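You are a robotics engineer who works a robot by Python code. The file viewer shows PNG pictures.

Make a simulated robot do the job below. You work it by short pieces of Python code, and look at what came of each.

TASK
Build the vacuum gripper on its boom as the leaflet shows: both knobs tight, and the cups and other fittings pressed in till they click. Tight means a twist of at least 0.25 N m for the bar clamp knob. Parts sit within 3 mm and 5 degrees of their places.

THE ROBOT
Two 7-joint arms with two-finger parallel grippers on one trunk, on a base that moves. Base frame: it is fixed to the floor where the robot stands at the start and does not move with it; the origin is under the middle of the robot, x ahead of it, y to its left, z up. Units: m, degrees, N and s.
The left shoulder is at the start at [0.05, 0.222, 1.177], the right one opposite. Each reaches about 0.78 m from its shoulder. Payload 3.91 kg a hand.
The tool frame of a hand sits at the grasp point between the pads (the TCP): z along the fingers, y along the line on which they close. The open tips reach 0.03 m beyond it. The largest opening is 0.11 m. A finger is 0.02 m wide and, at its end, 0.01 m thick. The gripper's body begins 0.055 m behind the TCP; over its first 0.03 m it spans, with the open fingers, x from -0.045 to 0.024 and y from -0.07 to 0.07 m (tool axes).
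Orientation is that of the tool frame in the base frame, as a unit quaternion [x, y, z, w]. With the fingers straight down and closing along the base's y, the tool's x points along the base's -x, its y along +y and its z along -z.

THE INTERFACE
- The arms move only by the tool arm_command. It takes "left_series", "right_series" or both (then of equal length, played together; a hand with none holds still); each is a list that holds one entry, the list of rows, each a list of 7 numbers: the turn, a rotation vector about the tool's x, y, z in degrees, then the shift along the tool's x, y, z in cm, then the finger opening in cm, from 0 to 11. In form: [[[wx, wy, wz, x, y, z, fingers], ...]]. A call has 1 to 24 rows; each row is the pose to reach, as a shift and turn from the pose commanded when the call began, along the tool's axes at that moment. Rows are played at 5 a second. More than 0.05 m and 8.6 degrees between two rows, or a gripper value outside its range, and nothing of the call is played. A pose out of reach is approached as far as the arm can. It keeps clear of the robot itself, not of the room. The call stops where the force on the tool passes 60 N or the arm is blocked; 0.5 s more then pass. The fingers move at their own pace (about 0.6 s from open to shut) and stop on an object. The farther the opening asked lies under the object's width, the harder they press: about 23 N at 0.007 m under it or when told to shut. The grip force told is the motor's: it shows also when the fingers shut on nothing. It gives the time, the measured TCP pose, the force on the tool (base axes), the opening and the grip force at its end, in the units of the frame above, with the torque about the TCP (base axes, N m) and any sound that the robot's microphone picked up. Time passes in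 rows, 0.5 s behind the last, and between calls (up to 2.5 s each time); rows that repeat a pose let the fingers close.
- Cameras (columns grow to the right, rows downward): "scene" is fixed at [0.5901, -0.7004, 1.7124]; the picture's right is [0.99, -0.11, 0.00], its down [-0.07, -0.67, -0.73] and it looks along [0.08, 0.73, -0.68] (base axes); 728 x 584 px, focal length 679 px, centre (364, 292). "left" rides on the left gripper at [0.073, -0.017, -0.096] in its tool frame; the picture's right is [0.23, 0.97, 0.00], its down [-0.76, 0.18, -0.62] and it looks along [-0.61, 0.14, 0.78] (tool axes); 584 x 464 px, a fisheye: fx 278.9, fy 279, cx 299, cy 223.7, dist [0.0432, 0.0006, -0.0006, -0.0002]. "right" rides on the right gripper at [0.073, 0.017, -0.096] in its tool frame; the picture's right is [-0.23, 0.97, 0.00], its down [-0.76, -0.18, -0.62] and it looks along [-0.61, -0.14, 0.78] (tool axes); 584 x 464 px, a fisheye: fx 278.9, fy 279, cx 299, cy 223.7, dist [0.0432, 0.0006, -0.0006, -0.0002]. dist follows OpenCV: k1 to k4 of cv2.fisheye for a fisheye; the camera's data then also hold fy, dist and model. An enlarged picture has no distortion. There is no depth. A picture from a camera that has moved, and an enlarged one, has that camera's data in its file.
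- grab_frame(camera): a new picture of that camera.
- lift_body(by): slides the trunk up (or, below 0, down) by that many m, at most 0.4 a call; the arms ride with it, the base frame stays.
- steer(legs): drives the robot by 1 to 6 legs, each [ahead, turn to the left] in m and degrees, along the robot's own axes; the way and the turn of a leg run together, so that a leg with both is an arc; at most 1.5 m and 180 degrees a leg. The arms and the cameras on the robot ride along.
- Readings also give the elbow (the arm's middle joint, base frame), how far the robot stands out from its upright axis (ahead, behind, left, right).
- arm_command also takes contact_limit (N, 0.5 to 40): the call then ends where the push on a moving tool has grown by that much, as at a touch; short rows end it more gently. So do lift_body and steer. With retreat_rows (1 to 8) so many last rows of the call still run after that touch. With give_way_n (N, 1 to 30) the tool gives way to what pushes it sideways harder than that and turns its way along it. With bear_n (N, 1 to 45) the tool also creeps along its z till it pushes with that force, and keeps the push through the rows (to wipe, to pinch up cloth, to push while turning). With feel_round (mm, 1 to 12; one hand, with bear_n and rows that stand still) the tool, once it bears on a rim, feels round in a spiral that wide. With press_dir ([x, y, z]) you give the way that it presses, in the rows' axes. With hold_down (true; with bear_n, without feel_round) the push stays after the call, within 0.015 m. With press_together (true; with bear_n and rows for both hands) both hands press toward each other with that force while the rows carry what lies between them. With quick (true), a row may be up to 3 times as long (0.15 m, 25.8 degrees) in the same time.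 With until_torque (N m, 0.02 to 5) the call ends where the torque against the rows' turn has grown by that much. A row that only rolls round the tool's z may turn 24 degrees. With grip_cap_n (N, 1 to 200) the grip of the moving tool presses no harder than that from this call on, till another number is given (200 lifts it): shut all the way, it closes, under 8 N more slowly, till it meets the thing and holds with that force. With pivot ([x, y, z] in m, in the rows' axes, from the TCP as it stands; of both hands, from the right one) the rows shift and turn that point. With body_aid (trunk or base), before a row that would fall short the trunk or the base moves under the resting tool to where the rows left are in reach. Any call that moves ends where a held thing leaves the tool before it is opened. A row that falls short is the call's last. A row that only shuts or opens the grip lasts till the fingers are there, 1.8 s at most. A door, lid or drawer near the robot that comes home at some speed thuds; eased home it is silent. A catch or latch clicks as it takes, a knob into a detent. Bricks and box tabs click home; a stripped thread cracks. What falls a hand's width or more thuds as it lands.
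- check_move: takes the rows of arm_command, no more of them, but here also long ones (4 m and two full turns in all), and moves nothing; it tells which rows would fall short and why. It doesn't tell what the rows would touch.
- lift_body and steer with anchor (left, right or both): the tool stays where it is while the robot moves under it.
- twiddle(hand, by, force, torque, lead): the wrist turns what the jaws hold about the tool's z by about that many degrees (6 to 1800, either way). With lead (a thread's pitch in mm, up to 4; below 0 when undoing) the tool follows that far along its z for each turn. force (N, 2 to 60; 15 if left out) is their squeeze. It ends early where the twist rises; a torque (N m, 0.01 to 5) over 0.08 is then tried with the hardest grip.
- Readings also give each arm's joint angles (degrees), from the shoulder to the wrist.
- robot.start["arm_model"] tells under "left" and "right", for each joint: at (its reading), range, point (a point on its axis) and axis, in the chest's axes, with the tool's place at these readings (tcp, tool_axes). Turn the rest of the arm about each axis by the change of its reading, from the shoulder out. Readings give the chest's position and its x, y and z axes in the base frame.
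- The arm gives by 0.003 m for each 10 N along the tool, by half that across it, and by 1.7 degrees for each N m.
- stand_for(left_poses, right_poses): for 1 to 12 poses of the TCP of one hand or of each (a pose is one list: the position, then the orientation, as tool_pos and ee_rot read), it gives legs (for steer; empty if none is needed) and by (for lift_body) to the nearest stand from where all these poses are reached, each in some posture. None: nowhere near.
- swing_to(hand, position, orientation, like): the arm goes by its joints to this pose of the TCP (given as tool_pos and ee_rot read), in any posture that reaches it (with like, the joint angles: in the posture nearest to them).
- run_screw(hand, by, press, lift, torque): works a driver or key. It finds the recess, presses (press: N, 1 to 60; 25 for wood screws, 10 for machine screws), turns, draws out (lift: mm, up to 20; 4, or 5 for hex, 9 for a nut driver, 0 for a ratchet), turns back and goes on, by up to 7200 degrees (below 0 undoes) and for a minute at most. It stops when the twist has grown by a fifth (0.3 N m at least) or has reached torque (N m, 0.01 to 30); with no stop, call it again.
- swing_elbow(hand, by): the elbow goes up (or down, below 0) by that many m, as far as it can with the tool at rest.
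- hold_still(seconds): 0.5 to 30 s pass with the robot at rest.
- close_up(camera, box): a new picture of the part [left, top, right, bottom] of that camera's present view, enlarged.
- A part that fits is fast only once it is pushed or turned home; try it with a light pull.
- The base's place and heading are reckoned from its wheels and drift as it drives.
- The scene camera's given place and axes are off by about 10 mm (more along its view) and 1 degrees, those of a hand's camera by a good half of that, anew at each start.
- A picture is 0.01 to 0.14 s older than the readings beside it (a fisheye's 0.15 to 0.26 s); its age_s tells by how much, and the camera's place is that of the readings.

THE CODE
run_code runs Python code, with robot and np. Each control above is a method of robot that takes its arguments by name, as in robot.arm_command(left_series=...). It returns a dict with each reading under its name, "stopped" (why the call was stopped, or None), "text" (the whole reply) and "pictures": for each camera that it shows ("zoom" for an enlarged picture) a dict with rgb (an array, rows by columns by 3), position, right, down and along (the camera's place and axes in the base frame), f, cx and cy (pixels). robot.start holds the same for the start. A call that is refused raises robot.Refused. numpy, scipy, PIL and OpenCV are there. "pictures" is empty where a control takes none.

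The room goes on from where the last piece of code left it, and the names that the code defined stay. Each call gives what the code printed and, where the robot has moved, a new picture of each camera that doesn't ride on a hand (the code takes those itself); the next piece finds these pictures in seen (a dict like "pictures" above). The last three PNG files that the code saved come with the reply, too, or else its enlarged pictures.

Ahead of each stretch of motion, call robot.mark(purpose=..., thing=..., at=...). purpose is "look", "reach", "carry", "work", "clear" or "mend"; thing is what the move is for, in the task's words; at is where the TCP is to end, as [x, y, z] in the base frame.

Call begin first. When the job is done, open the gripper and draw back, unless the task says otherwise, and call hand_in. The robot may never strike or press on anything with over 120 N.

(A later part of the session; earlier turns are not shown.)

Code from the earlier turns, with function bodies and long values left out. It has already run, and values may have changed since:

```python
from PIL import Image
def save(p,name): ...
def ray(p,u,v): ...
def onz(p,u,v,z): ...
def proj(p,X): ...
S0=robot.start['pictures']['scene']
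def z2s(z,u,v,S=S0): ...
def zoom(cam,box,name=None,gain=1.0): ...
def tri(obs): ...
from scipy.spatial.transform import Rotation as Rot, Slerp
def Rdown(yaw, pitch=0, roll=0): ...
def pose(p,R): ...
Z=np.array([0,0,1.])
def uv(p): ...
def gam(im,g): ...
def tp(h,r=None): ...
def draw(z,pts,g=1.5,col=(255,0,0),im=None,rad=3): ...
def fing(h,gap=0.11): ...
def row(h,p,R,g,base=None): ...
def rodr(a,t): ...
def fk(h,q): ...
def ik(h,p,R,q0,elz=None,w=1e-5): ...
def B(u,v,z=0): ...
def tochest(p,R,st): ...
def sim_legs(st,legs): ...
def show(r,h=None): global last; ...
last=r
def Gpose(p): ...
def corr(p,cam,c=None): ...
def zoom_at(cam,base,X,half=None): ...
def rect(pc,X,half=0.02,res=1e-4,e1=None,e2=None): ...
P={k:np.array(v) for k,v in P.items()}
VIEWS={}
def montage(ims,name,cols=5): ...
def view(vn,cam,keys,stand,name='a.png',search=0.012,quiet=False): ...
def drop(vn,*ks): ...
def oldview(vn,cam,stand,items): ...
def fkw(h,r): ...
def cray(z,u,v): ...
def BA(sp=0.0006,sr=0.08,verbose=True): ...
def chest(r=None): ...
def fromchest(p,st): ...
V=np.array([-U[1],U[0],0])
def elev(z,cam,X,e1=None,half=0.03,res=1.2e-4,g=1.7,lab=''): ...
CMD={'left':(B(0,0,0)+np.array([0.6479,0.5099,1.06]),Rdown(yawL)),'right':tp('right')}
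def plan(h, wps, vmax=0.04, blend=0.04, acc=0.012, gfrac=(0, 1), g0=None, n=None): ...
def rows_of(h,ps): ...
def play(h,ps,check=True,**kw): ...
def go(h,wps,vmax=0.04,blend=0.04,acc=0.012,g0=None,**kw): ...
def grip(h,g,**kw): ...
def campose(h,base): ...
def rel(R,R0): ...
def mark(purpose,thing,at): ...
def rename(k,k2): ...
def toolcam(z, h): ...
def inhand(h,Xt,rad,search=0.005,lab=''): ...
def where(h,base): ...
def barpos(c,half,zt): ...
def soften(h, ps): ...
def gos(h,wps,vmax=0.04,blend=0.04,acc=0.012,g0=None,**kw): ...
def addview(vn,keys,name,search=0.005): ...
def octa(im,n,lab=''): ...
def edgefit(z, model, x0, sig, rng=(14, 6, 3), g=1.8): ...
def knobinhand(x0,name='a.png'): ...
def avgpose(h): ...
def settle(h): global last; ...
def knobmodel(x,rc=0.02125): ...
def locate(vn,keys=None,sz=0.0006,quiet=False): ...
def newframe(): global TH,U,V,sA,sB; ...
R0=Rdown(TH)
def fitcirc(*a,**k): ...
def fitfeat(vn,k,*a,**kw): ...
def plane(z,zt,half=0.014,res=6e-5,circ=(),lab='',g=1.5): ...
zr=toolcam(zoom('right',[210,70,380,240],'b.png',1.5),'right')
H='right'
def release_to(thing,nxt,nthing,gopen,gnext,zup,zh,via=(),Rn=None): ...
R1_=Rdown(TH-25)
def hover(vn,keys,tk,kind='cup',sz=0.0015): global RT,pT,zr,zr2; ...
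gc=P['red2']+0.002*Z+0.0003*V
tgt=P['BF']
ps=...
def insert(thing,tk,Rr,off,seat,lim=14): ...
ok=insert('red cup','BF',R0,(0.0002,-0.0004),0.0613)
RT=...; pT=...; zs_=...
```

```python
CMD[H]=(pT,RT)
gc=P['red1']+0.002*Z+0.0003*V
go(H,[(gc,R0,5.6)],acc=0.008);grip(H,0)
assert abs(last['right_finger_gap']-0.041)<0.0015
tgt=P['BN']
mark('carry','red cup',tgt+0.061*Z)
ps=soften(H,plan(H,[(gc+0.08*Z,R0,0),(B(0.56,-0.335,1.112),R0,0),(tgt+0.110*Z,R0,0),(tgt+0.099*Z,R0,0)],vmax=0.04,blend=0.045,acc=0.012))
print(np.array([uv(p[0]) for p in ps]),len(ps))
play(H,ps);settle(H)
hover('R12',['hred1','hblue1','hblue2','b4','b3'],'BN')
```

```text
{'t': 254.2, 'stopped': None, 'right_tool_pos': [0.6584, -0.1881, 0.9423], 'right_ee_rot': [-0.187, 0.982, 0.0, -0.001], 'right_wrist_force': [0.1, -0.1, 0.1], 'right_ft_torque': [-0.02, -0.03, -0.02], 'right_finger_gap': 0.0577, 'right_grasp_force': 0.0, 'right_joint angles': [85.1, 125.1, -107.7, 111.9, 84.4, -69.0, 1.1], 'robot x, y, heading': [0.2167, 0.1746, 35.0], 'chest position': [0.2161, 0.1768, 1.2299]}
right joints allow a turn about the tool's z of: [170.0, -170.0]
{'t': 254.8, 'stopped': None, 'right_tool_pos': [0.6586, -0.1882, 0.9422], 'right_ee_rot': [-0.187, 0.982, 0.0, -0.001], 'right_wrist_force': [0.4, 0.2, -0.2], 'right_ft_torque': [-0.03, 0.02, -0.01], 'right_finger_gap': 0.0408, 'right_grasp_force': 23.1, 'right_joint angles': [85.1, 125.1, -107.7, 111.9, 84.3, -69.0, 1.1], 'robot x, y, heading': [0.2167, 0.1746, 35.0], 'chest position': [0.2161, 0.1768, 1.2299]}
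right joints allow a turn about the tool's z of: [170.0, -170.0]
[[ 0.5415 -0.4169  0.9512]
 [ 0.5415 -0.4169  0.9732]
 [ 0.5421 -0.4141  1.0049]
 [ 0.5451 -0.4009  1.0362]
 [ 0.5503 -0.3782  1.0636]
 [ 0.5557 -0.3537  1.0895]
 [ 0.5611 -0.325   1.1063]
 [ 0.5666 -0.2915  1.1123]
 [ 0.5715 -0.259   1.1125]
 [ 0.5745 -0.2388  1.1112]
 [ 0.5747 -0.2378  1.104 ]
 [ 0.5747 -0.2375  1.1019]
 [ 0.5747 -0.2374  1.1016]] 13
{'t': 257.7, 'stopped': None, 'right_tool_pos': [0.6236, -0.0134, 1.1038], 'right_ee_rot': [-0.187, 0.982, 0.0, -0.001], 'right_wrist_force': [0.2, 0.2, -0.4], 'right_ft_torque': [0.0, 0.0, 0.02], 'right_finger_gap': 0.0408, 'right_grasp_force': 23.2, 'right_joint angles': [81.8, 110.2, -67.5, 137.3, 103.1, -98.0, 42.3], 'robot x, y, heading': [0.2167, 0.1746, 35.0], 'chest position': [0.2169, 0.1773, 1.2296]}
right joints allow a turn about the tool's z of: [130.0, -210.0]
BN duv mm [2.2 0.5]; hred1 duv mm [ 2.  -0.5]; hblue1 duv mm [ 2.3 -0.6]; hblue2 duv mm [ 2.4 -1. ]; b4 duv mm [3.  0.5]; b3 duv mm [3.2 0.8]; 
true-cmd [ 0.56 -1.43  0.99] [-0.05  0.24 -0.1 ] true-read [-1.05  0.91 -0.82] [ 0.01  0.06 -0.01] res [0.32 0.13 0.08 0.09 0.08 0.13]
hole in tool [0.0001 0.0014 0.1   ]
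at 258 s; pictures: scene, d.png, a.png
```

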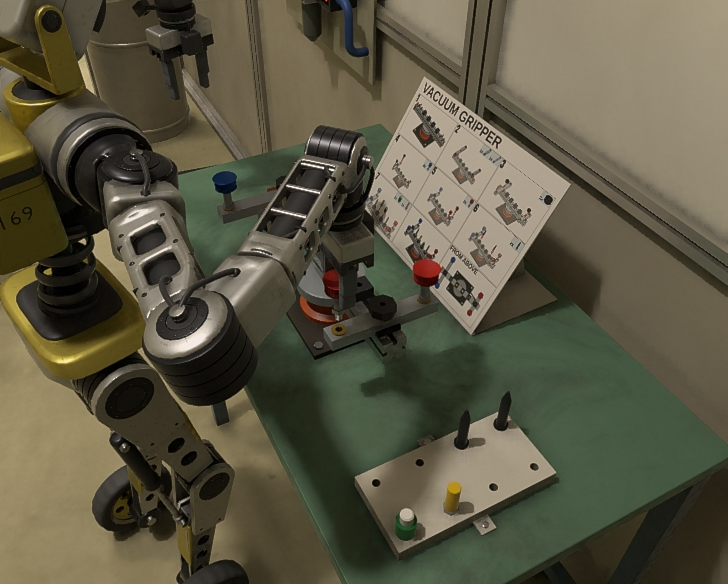

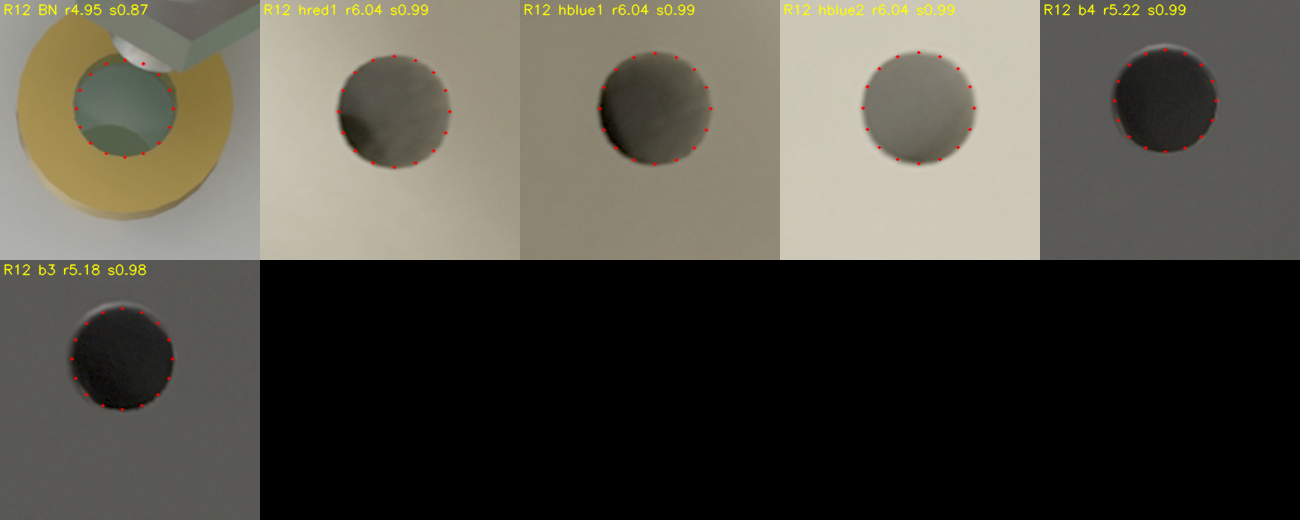

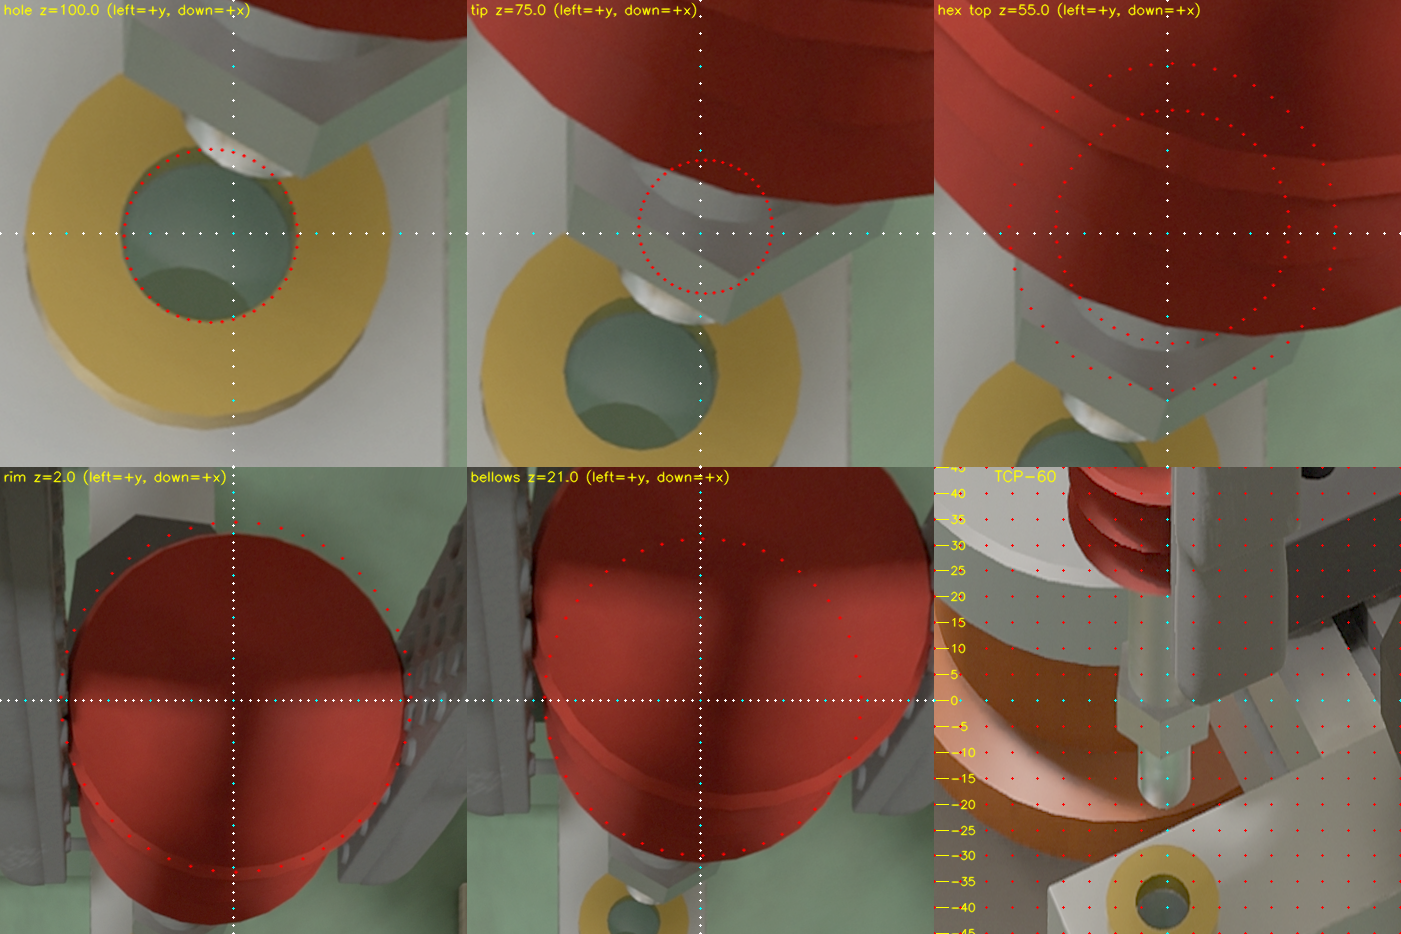

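```python
ok=insert('red cup','BN',R0,(0.00055,-0.0005),0.0623)
if ok:
    release_to('red cup','pin1','pin',5.8,4.0,1.125,0.985,via=[B(0.63,-0.345,1.115)])
    view('R13',H,['pin1','pin2','hblue1','hblue2','hred2'],3,'a.png',0.004);pT,RT=locate('R13',sz=0.002);save(VIEWS['R13']['base'],'b.png')
    zs_=zoom_at('scene',S0,tgt+0.03*Z);Image.fromarray(elev(zs_,'scene',tgt+0.03*Z,half=0.05,res=1.6e-4,g=1.8,lab='target+30')).save('c.png')
```

```text
{'t': 261.1, 'stopped': None, 'right_tool_pos': [0.6224, -0.0095, 1.0647], 'right_ee_rot': [-0.185, 0.983, -0.001, 0.002], 'right_wrist_force': [0.4, -2.8, 11.6], 'right_ft_torque': [-0.23, -0.05, 0.0], 'right_finger_gap': 0.0408, 'right_grasp_force': 23.1, 'right_joint angles': [78.8, 111.1, -74.6, 139.1, 96.1, -90.2, 42.3], 'robot x, y, heading': [0.2167, 0.1746, 35.0], 'chest position': [0.2133, 0.1773, 1.2284]}
right joints allow a turn about the tool's z of: [130.0, -210.0]
heard: snap
>>> above seat mm -0.3 True
{'t': 261.8, 'stopped': None, 'right_tool_pos': [0.6233, -0.0093, 1.0679], 'right_ee_rot': [-0.184, 0.983, 0.001, 0.0], 'right_wrist_force': [0.9, -1.7, -2.3], 'right_ft_torque': [-0.11, -0.01, -0.01], 'right_finger_gap': 0.0408, 'right_grasp_force': 23.3, 'right_joint angles': [79.0, 111.1, -73.7, 138.9, 97.2, -90.9, 42.2], 'robot x, y, heading': [0.2167, 0.1746, 35.0], 'chest position': [0.216, 0.1763, 1.2291]}
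right joints allow a turn about the tool's z of: [130.0, -210.0]
heard: pop
>>> pull [0.9, -1.7, -2.3] rose mm 3.2
at 262 s; pictures: scene, b.png
```

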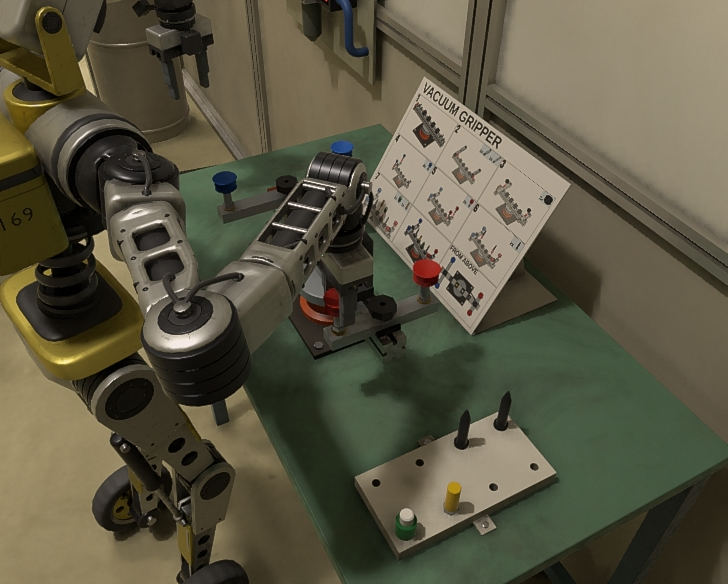

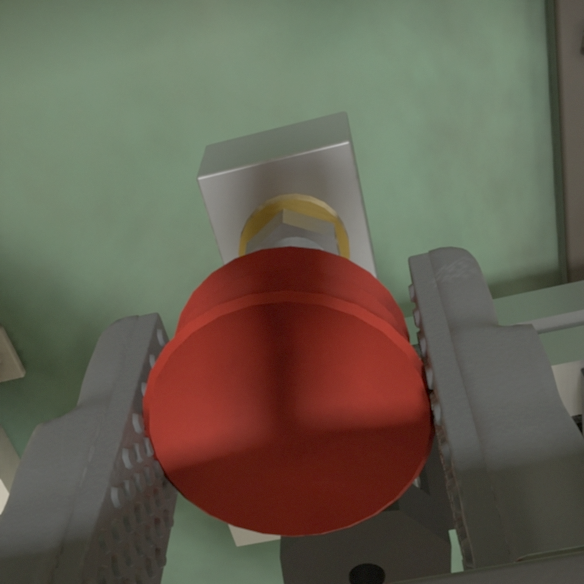

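```python
mark('mend','red cup',tgt+0.062*Z)
c=CMD[H][0].copy();c[2]=tgt[2]+0.0623+0.022
gos(H,[(c,R0,0)],acc=0.007);settle(H)
hover('R12b',['hred1','hblue1','hblue2','b4','b3'],'BN')
```

```text
{'t': 262.8, 'stopped': None, 'right_tool_pos': [0.6228, -0.0092, 1.0881], 'right_ee_rot': [-0.186, 0.983, 0.004, 0.0], 'right_wrist_force': [0.2, 0.5, -0.6], 'right_ft_torque': [0.0, -0.03, 0.01], 'right_finger_gap': 0.0408, 'right_grasp_force': 23.5, 'right_joint angles': [80.3, 110.8, -69.9, 138.2, 100.8, -94.5, 42.2], 'robot x, y, heading': [0.2167, 0.1746, 35.0], 'chest position': [0.216, 0.1766, 1.2292]}
right joints allow a turn about the tool's z of: [130.0, -210.0]
[dropped BN] BN duv mm [ 1.3 -0.5]; hred1 duv mm [ 0.9 -0.5]; hblue1 duv mm [ 0.7 -0.6]; hblue2 duv mm [ 0.5 -0.4]; b4 duv mm [ 1.1 -1.1]; b3 duv mm [ 1.3 -1.3]; 
true-cmd [ 0.58  0.19 -0.1 ] [ 0.34  0.07 -0.14] true-read [-0.61  0.97 -0.69] [-0.02 -0.04  0.04] res [0.03 0.07 0.09 0.02 0.05]
hole in tool [ 0.0012 -0.0012  0.0842]
at 263 s; pictures: scene, d.png, a.png
```

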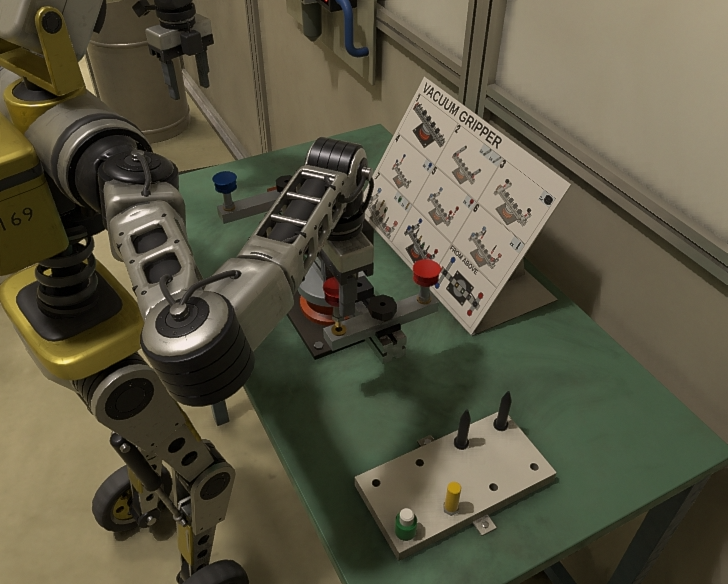

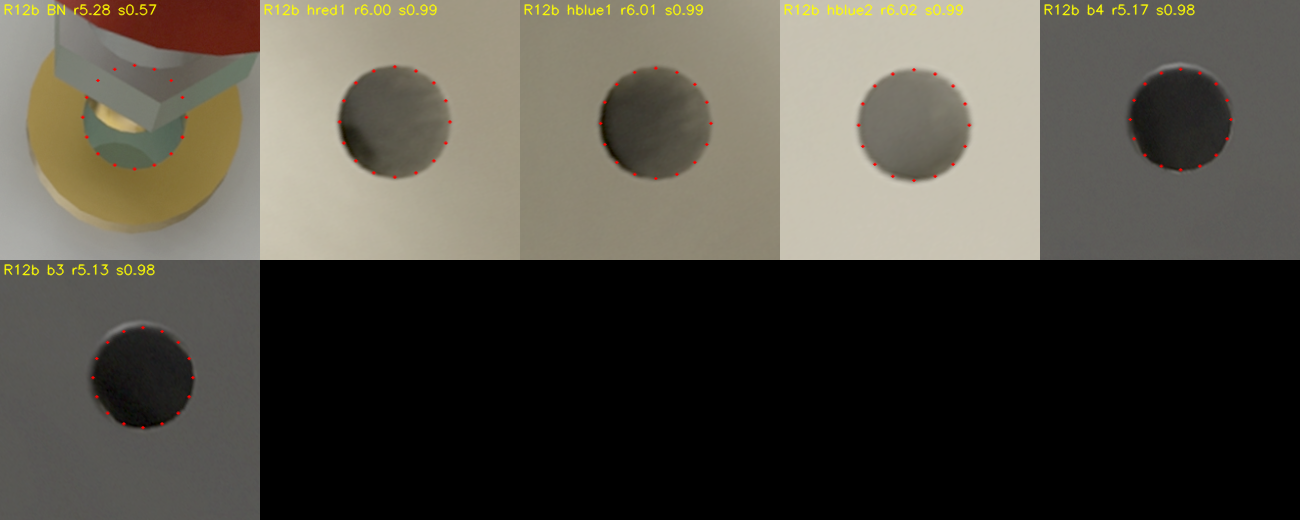

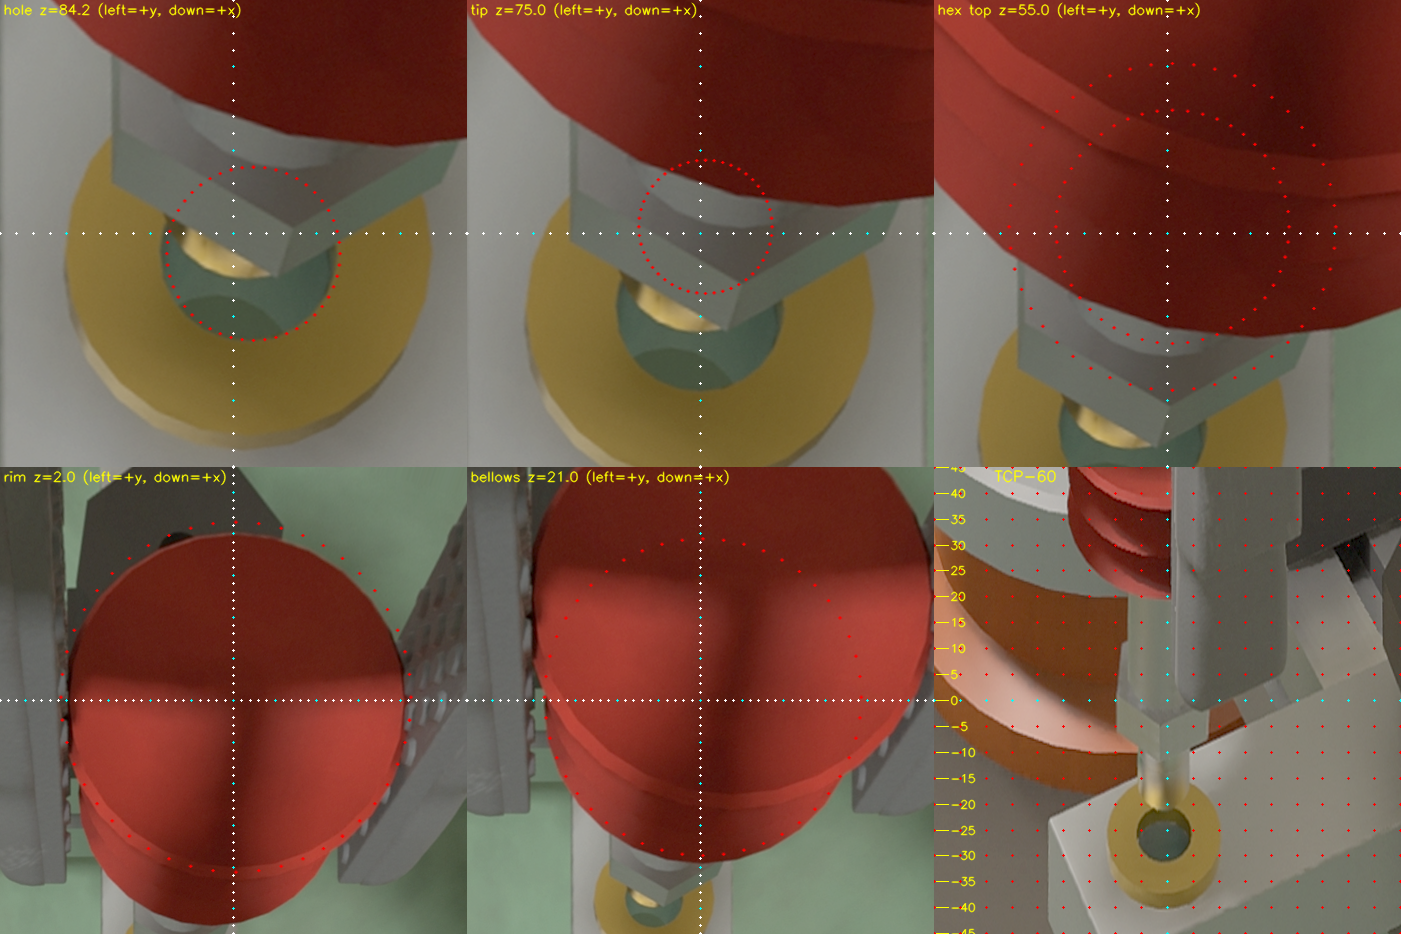

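```python
def insert(thing,tk,Rr,off,seat,lim=15,purpose='work'):
    tg=P[tk];CMD[H]=(pT,Slerp([0,1],Rot.concatenate([CMD[H][1],RT]))(0.4));t_=tg-Rr.apply([off[0],off[1],0]);h0=pT[2]-tg[2]-seat
    hs=[h for h in (0.041,0.036,0.031,0.026,0.0215,0.0175) if h<h0-0.002]+[0.014,0.011,0.008,0.005,0.002,-0.001,-0.004,-0.007,-0.010]
    mark(purpose,thing,t_+seat*Z)
    r=play(H,[(t_+(seat+h)*Z,Rr,0) for h in hs],contact_limit=lim)
    zz=avgpose(H)[0][2]-tg[2]-seat;print('>>> above seat mm',round(1000*zz,1),'snap' in r['text']);ok=False
    if 'snap' in r['text'] and 'pop' not in r['text'] and zz<0.0025 and r['stopped']:
        z0=r[H+'_tool_pos'][2];CMD[H]=(t_+(seat+zz)*Z,Rr)
        c=CMD[H][0].copy();up=0.002
        r=play(H,[(c+0.65*up*Z,Rr,0),(c+up*Z,Rr,0)],check=False)
        dz=r[H+'_tool_pos'][2]-z0;print('>>> pull',r[H+'_wrist_force'],'rose mm',round(1000*dz,1));ok=r[H+'_wrist_force'][2]<-3.5 and dz<0.001 and 'pop' not in r['text']
    zoom(H,[210,80,380,250],'b.png',1.5);return ok
ok=insert('red cup','BN',R0,(0.0008,-0.0007),0.0623,purpose='mend');print(ok)
```

```text
{'t': 265.9, 'stopped': "stopped in row 10 (right hand): the force on the tool changed by as much as was asked; the commanded pose now lies on the row's line, as far along as the tool got", 'right_tool_pos': [0.623, -0.0099, 1.0653], 'right_ee_rot': [-0.184, 0.983, 0.0, 0.002], 'right_wrist_force': [0.8, -1.2, 0.1], 'right_ft_torque': [-0.03, -0.02, 0.01], 'right_finger_gap': 0.0408, 'right_grasp_force': 22.6, 'right_joint angles': [77.6, 111.4, -73.5, 139.3, 96.4, -89.7, 42.3], 'robot x, y, heading': [0.2167, 0.1746, 35.0], 'chest position': [0.216, 0.1765, 1.2291]}
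right joints allow a turn about the tool's z of: [130.0, -210.0]
heard: snap
stopped in row 10 (right hand): the force on the tool changed by as much as was asked; the commanded pose now lies on the row's line, as far along as the tool got
>>> above seat mm 0.3 True
{'t': 266.4, 'stopped': None, 'right_tool_pos': [0.623, -0.0099, 1.0653], 'right_ee_rot': [-0.184, 0.983, 0.0, 0.002], 'right_wrist_force': [-0.1, -3.5, -6.3], 'right_ft_torque': [0.0, -0.05, 0.05], 'right_finger_gap': 0.0408, 'right_grasp_force': 23.2, 'right_joint angles': [77.6, 111.3, -73.4, 139.3, 96.4, -89.8, 42.4], 'robot x, y, heading': [0.2167, 0.1745, 35.0], 'chest position': [0.2163, 0.1761, 1.2291]}
right joints allow a turn about the tool's z of: [130.0, -210.0]
>>> pull [-0.1, -3.5, -6.3] rose mm 0.0
True
at 266 s; pictures: scene, b.png
```

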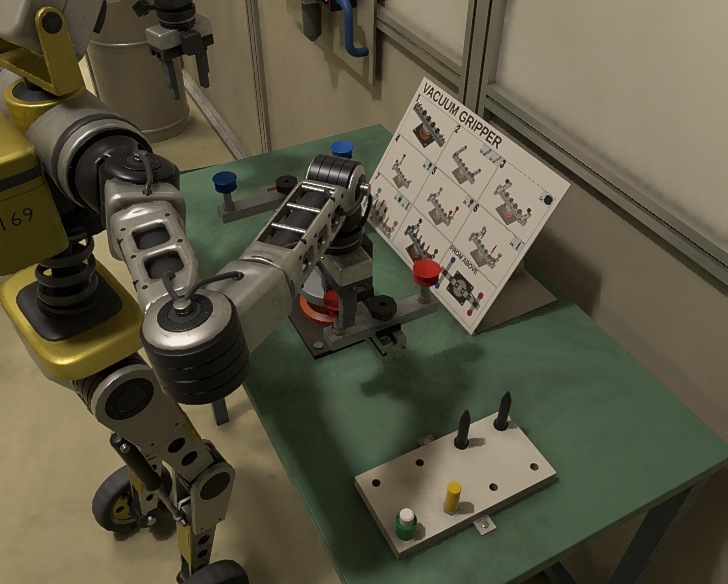

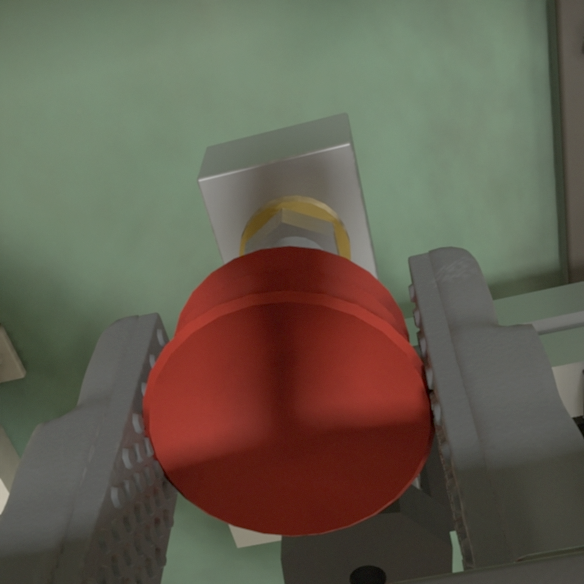

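```python
release_to('red cup','pin1','pin',5.8,4.0,1.125,0.985,via=[B(0.63,-0.345,1.115)])
view('R13',H,['pin1','pin2','hblue1','hblue2','hred2'],3,'a.png',0.004);pT,RT=locate('R13',sz=0.002);save(VIEWS['R13']['base'],'b.png')
zs_=zoom_at('scene',S0,tgt+0.03*Z);Image.fromarray(elev(zs_,'scene',tgt+0.03*Z,half=0.05,res=1.6e-4,g=1.8,lab='target+30')).save('c.png')
```

```text
{'t': 267.4, 'stopped': None, 'right_tool_pos': [0.6211, -0.0098, 1.0647], 'right_ee_rot': [-0.184, 0.983, 0.0, 0.002], 'right_wrist_force': [-0.7, 0.5, 0.8], 'right_ft_torque': [0.03, 0.0, 0.02], 'right_finger_gap': 0.0573, 'right_grasp_force': 0.1, 'right_joint angles': [77.5, 111.3, -73.4, 139.3, 96.4, -89.6, 42.4], 'robot x, y, heading': [0.2167, 0.1746, 35.0], 'chest position': [0.216, 0.1765, 1.2292]}
right joints allow a turn about the tool's z of: [130.0, -210.0]
{'t': 270.0, 'stopped': None, 'right_tool_pos': [0.788, -0.1381, 0.9848], 'right_ee_rot': [-0.184, 0.983, 0.002, 0.0], 'right_wrist_force': [0.0, 0.2, -0.2], 'right_ft_torque': [0.02, 0.0, 0.02], 'right_finger_gap': 0.0404, 'right_grasp_force': 0.1, 'right_joint angles': [69.6, 101.2, -84.3, 91.3, 93.8, -75.5, 3.7], 'robot x, y, heading': [0.2167, 0.1746, 35.0], 'chest position': [0.2161, 0.1766, 1.2293]}
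right joints allow a turn about the tool's z of: [160.0, -170.0]
pin1 duv mm [ 2.1 -2.3]; [dropped pin2] pin2 duv mm [-0.1 -0.7]; hblue1 duv mm [ 1.7 -2.2]; hblue2 duv mm [ 2.  -2.5]; [dropped hred2] hred2 duv mm [0.4 4.1]; 
true-cmd [-0.05  1.16 -2.41] [ 0.18  0.01 -0.25] true-read [-0.95  1.84 -1.54] [-0.01 -0.    0.03] res [0.04 0.04 0.02]
at 271 s; pictures: scene, a.png, b.png, c.png
```

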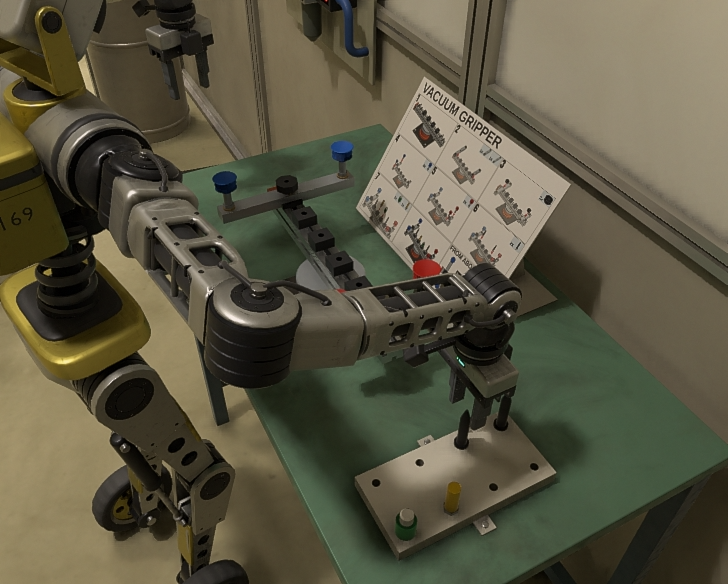

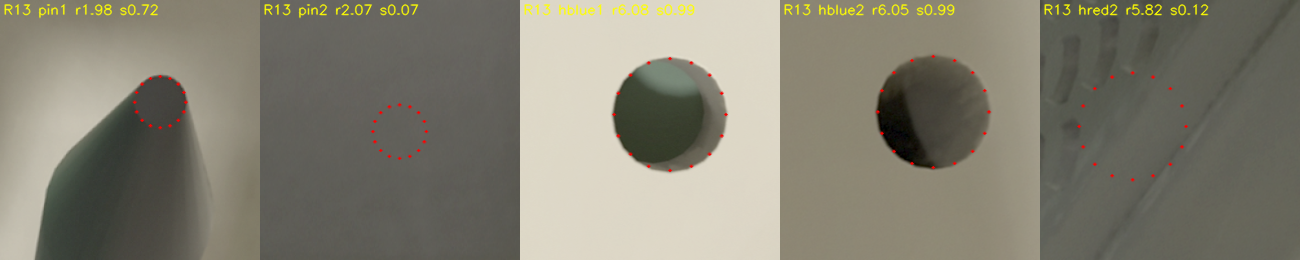

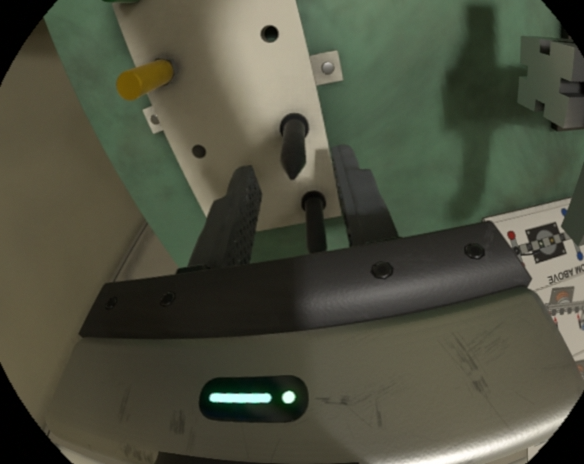

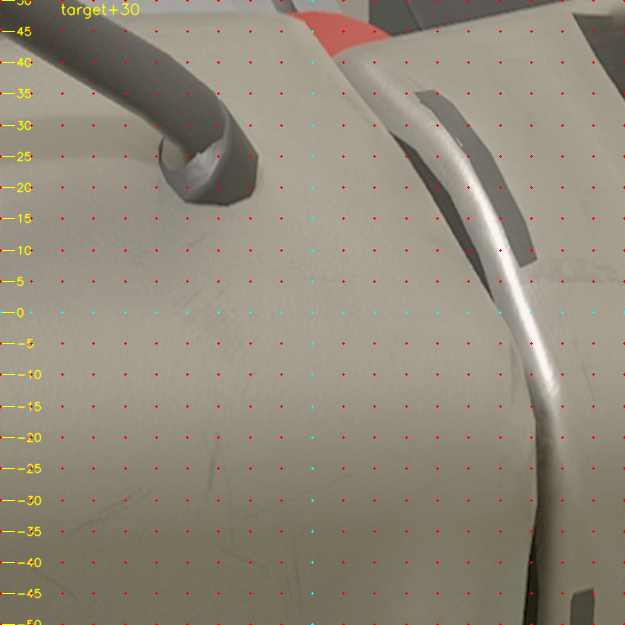

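```python
def sync(): CMD[H]=(pT,Slerp([0,1],Rot.concatenate([CMD[H][1],RT]))(0.6))
sync()
gc=P['hpin1']+0.050*Z+0.0003*V
go(H,[(gc,R0,3.0)],acc=0.009);grip(H,0)
assert abs(last['right_finger_gap']-0.0145)<0.002
tgt=P['b1']
mark('carry','pin',tgt+0.05*Z)
ps=soften(H,plan(H,[(gc+0.10*Z,R0,0),(B(0.648,-0.335,1.118),R0,0),(B(0.6464,-0.15,1.115),R0,0),(tgt+0.102*Z,R0,0),(tgt+0.089*Z,R0,0)],vmax=0.045,blend=0.05,acc=0.012))
print(np.array([uv(p[0]) for p in ps]),len(ps))
play(H,ps);settle(H)
hover('R14',['kA','b2','b3','b4'],'b1',[(0.044,(0.011,0.0075),'collar top'),(0.05,(0.011,),'collar bottom'),(-0.01,(0.0075,),'shoulder')])
Image.fromarray(gam(zr['rgb'],1.6)).save('b.png')
```

```text
{'t': 271.8, 'stopped': None, 'right_tool_pos': [0.7887, -0.1396, 0.93], 'right_ee_rot': [-0.184, 0.983, 0.003, 0.001], 'right_wrist_force': [0.3, 0.0, 0.1], 'right_ft_torque': [0.0, 0.04, -0.04], 'right_finger_gap': 0.0316, 'right_grasp_force': 0.1, 'right_joint angles': [65.3, 97.7, -90.0, 87.9, 94.7, -65.6, 2.9], 'robot x, y, heading': [0.2167, 0.1746, 35.0], 'chest position': [0.2159, 0.1765, 1.2294]}
right joints allow a turn about the tool's z of: [170.0, -170.0]
{'t': 272.3, 'stopped': None, 'right_tool_pos': [0.7888, -0.1396, 0.93], 'right_ee_rot': [-0.184, 0.983, 0.003, 0.001], 'right_wrist_force': [-0.4, -0.2, 0.3], 'right_ft_torque': [-0.02, -0.02, -0.03], 'right_finger_gap': 0.0143, 'right_grasp_force': 23.0, 'right_joint angles': [65.3, 97.7, -90.0, 87.9, 94.6, -65.6, 3.0], 'robot x, y, heading': [0.2167, 0.1746, 35.0], 'chest position': [0.216, 0.1766, 1.2293]}
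right joints allow a turn about the tool's z of: [170.0, -170.0]
[[ 0.6814 -0.4168  0.9407]
 [ 0.6814 -0.4168  0.964 ]
 [ 0.6809 -0.4155  0.9984]
 [ 0.676  -0.4036  1.0368]
 [ 0.6661 -0.3793  1.0698]
 [ 0.6553 -0.3496  1.0984]
 [ 0.649  -0.3138  1.1143]
 [ 0.6475 -0.2717  1.117 ]
 [ 0.6471 -0.228   1.1163]
 [ 0.6467 -0.1842  1.1155]
 [ 0.6465 -0.1405  1.1139]
 [ 0.6464 -0.0968  1.1113]
 [ 0.6464 -0.0532  1.1082]
 [ 0.6464 -0.0096  1.1052]
 [ 0.6464  0.0254  1.1028]
 [ 0.6464  0.0463  1.0989]
 [ 0.6464  0.047   1.0909]
 [ 0.6464  0.0473  1.0886]
 [ 0.6464  0.0473  1.0882]] 19
{'t': 276.2, 'stopped': None, 'right_tool_pos': [0.5847, 0.2788, 1.0904], 'right_ee_rot': [-0.188, 0.982, -0.001, 0.001], 'right_wrist_force': [0.2, 0.9, -1.8], 'right_ft_torque': [0.02, -0.02, 0.01], 'right_finger_gap': 0.0143, 'right_grasp_force': 22.6, 'right_joint angles': [90.3, 41.1, -79.5, 119.7, 95.4, -99.2, 92.4], 'robot x, y, heading': [0.2167, 0.1746, 35.0], 'chest position': [0.2153, 0.1775, 1.2269]}
right joints allow a turn about the tool's z of: [80.0, -260.0]
b1 duv mm [ 1.7 -1.5]; kA duv mm [ 1.5 -1.5]; b2 duv mm [ 1.6 -1.1]; b3 duv mm [ 1.5 -0.9]; b4 duv mm [ 1.5 -0.5]; 
true-cmd [-0.99 -1.37  0.73] [-0.07 -0.09  0.2 ] true-read [-1.17  1.   -0.33] [-0.02  0.    0.03] res [0.13 0.09 0.06 0.05 0.03]
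hole in tool [-0.0009  0.0015  0.0897]
at 277 s; pictures: scene, d.png, a.png, b.png
```

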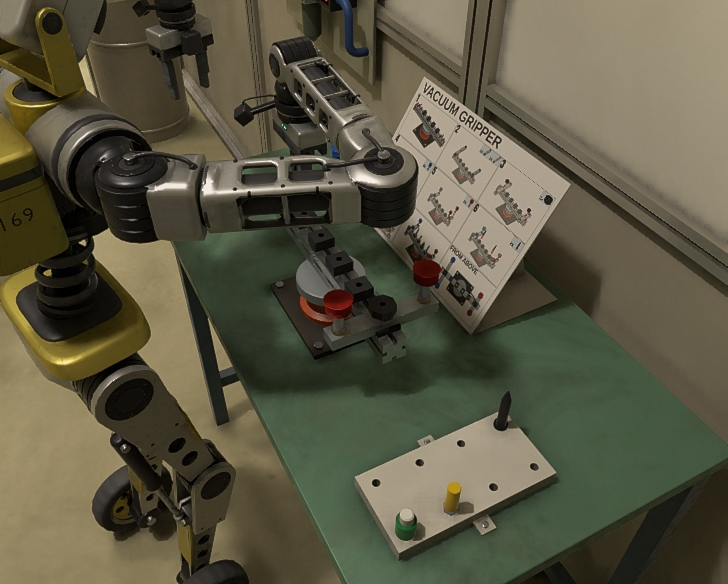

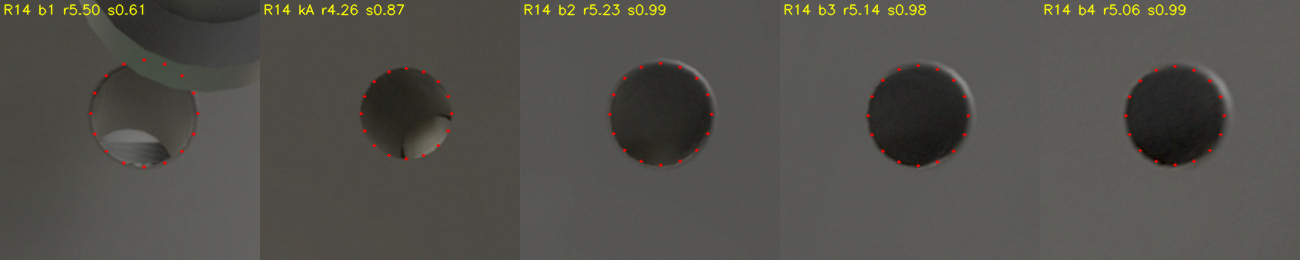

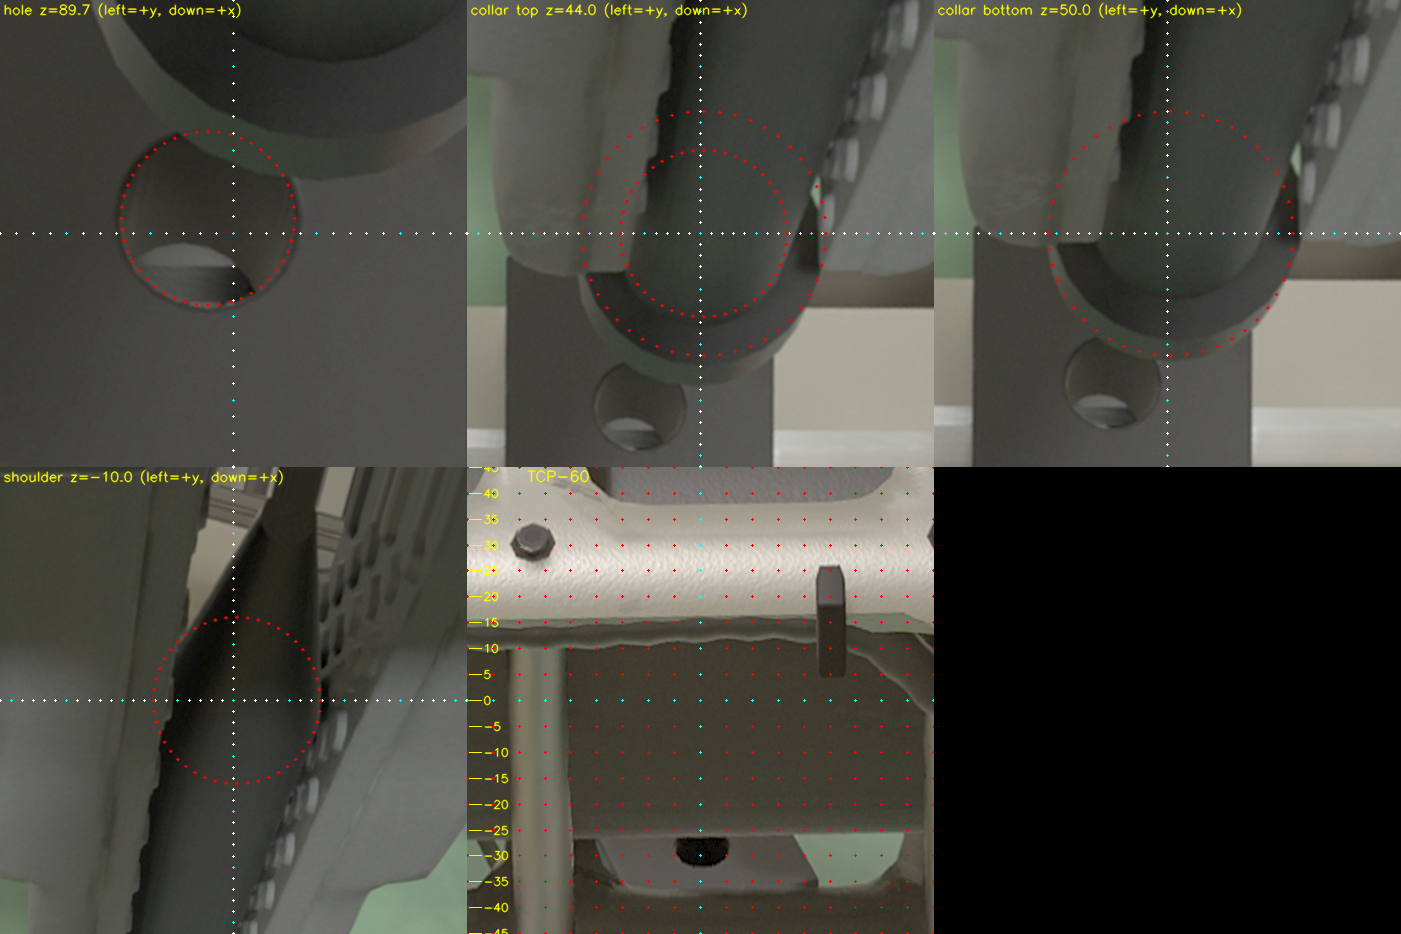

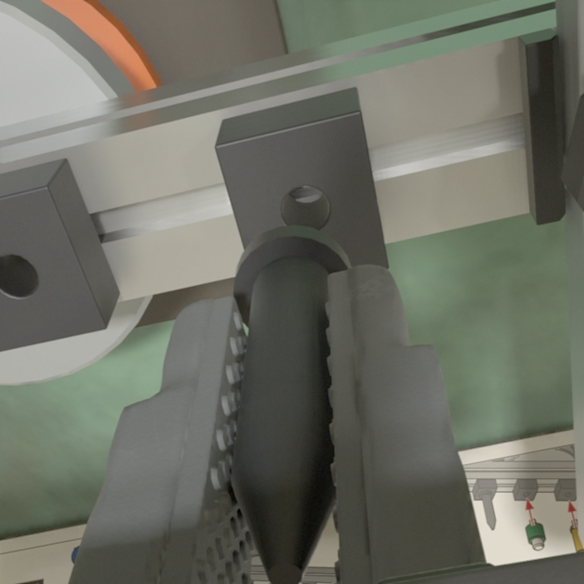

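```python
ok=insert('pin','b1',R0,(0.0004,-0.0005),0.0502)
if ok:
    release_to('pin','pin2','pin',3.2,3.6,1.14,0.985,via=[B(0.66,-0.28,1.118)])
    view('R15',H,['pin2','hpin1','hblue2','hred2'],3,'a.png',0.004);pT,RT=locate('R15',sz=0.002);save(VIEWS['R15']['base'],'b.png')
    zs_=zoom_at('scene',S0,tgt+0.03*Z);Image.fromarray(elev(zs_,'scene',tgt+0.035*Z,half=0.05,res=1.6e-4,g=1.8,lab='target+35')).save('c.png')
```

```text
{'t': 280.1, 'stopped': "stopped in row 14 (right hand): the force on the tool changed by as much as was asked; the commanded pose now lies on the row's line, as far along as the tool got", 'right_tool_pos': [0.587, 0.2802, 1.0502], 'right_ee_rot': [-0.188, 0.982, 0.0, 0.0], 'right_wrist_force': [-0.8, 0.1, 0.9], 'right_ft_torque': [0.04, 0.01, -0.01], 'right_finger_gap': 0.0143, 'right_grasp_force': 22.9, 'right_joint angles': [85.5, 41.3, -82.4, 120.1, 89.4, -95.7, 91.9], 'robot x, y, heading': [0.2167, 0.1746, 35.0], 'chest position': [0.2153, 0.1775, 1.2269]}
right joints allow a turn about the tool's z of: [80.0, -260.0]
heard: snap
stopped in row 14 (right hand): the force on the tool changed by as much as was asked; the commanded pose now lies on the row's line, as far along as the tool got
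>>> above seat mm 0.3 True
{'t': 280.5, 'stopped': None, 'right_tool_pos': [0.587, 0.2802, 1.0502], 'right_ee_rot': [-0.188, 0.982, 0.0, 0.0], 'right_wrist_force': [0.5, 0.3, -4.8], 'right_ft_torque': [0.11, -0.03, 0.02], 'right_finger_gap': 0.0143, 'right_grasp_force': 23.2, 'right_joint angles': [85.6, 41.3, -82.4, 120.1, 89.4, -95.7, 91.9], 'robot x, y, heading': [0.2167, 0.1746, 35.0], 'chest position': [0.2156, 0.1776, 1.2268]}
right joints allow a turn about the tool's z of: [80.0, -260.0]
>>> pull [0.5, 0.3, -4.8] rose mm 0.0
{'t': 281.5, 'stopped': None, 'right_tool_pos': [0.587, 0.2802, 1.0503], 'right_ee_rot': [-0.189, 0.982, 0.001, 0.001], 'right_wrist_force': [-0.1, 0.6, -0.9], 'right_ft_torque': [0.0, -0.06, 0.02], 'right_finger_gap': 0.0323, 'right_grasp_force': 0.1, 'right_joint angles': [85.5, 41.3, -82.4, 120.1, 89.3, -95.7, 91.9], 'robot x, y, heading': [0.2167, 0.1746, 35.0], 'chest position': [0.2153, 0.1775, 1.227]}
right joints allow a turn about the tool's z of: [80.0, -260.0]
{'t': 285.4, 'stopped': None, 'right_tool_pos': [0.8527, -0.1134, 0.9858], 'right_ee_rot': [-0.186, 0.983, 0.001, -0.002], 'right_wrist_force': [-0.4, 0.3, 0.3], 'right_ft_torque': [-0.01, 0.01, 0.04], 'right_finger_gap': 0.0357, 'right_grasp_force': 0.1, 'right_joint angles': [74.0, 87.3, -83.2, 74.1, 92.0, -81.0, 0.1], 'robot x, y, heading': [0.2167, 0.1746, 35.0], 'chest position': [0.2154, 0.1775, 1.2269]}
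right joints allow a turn about the tool's z of: [170.0, -170.0]
pin2 duv mm [ 1.4 -0.5]; hpin1 duv mm [ 2.  -0.5]; hblue2 duv mm [ 1.9 -0.1]; hred2 duv mm [ 1.6 -0.2]; 
true-cmd [ 0.43  0.42 -0.56] [ 0.13  0.09 -0.04] true-read [-0.48  0.69  0.36] [0.02 0.01 0.  ] res [0.05 0.04 0.01 0.03]
at 286 s; pictures: scene, a.png, b.png, c.png
```

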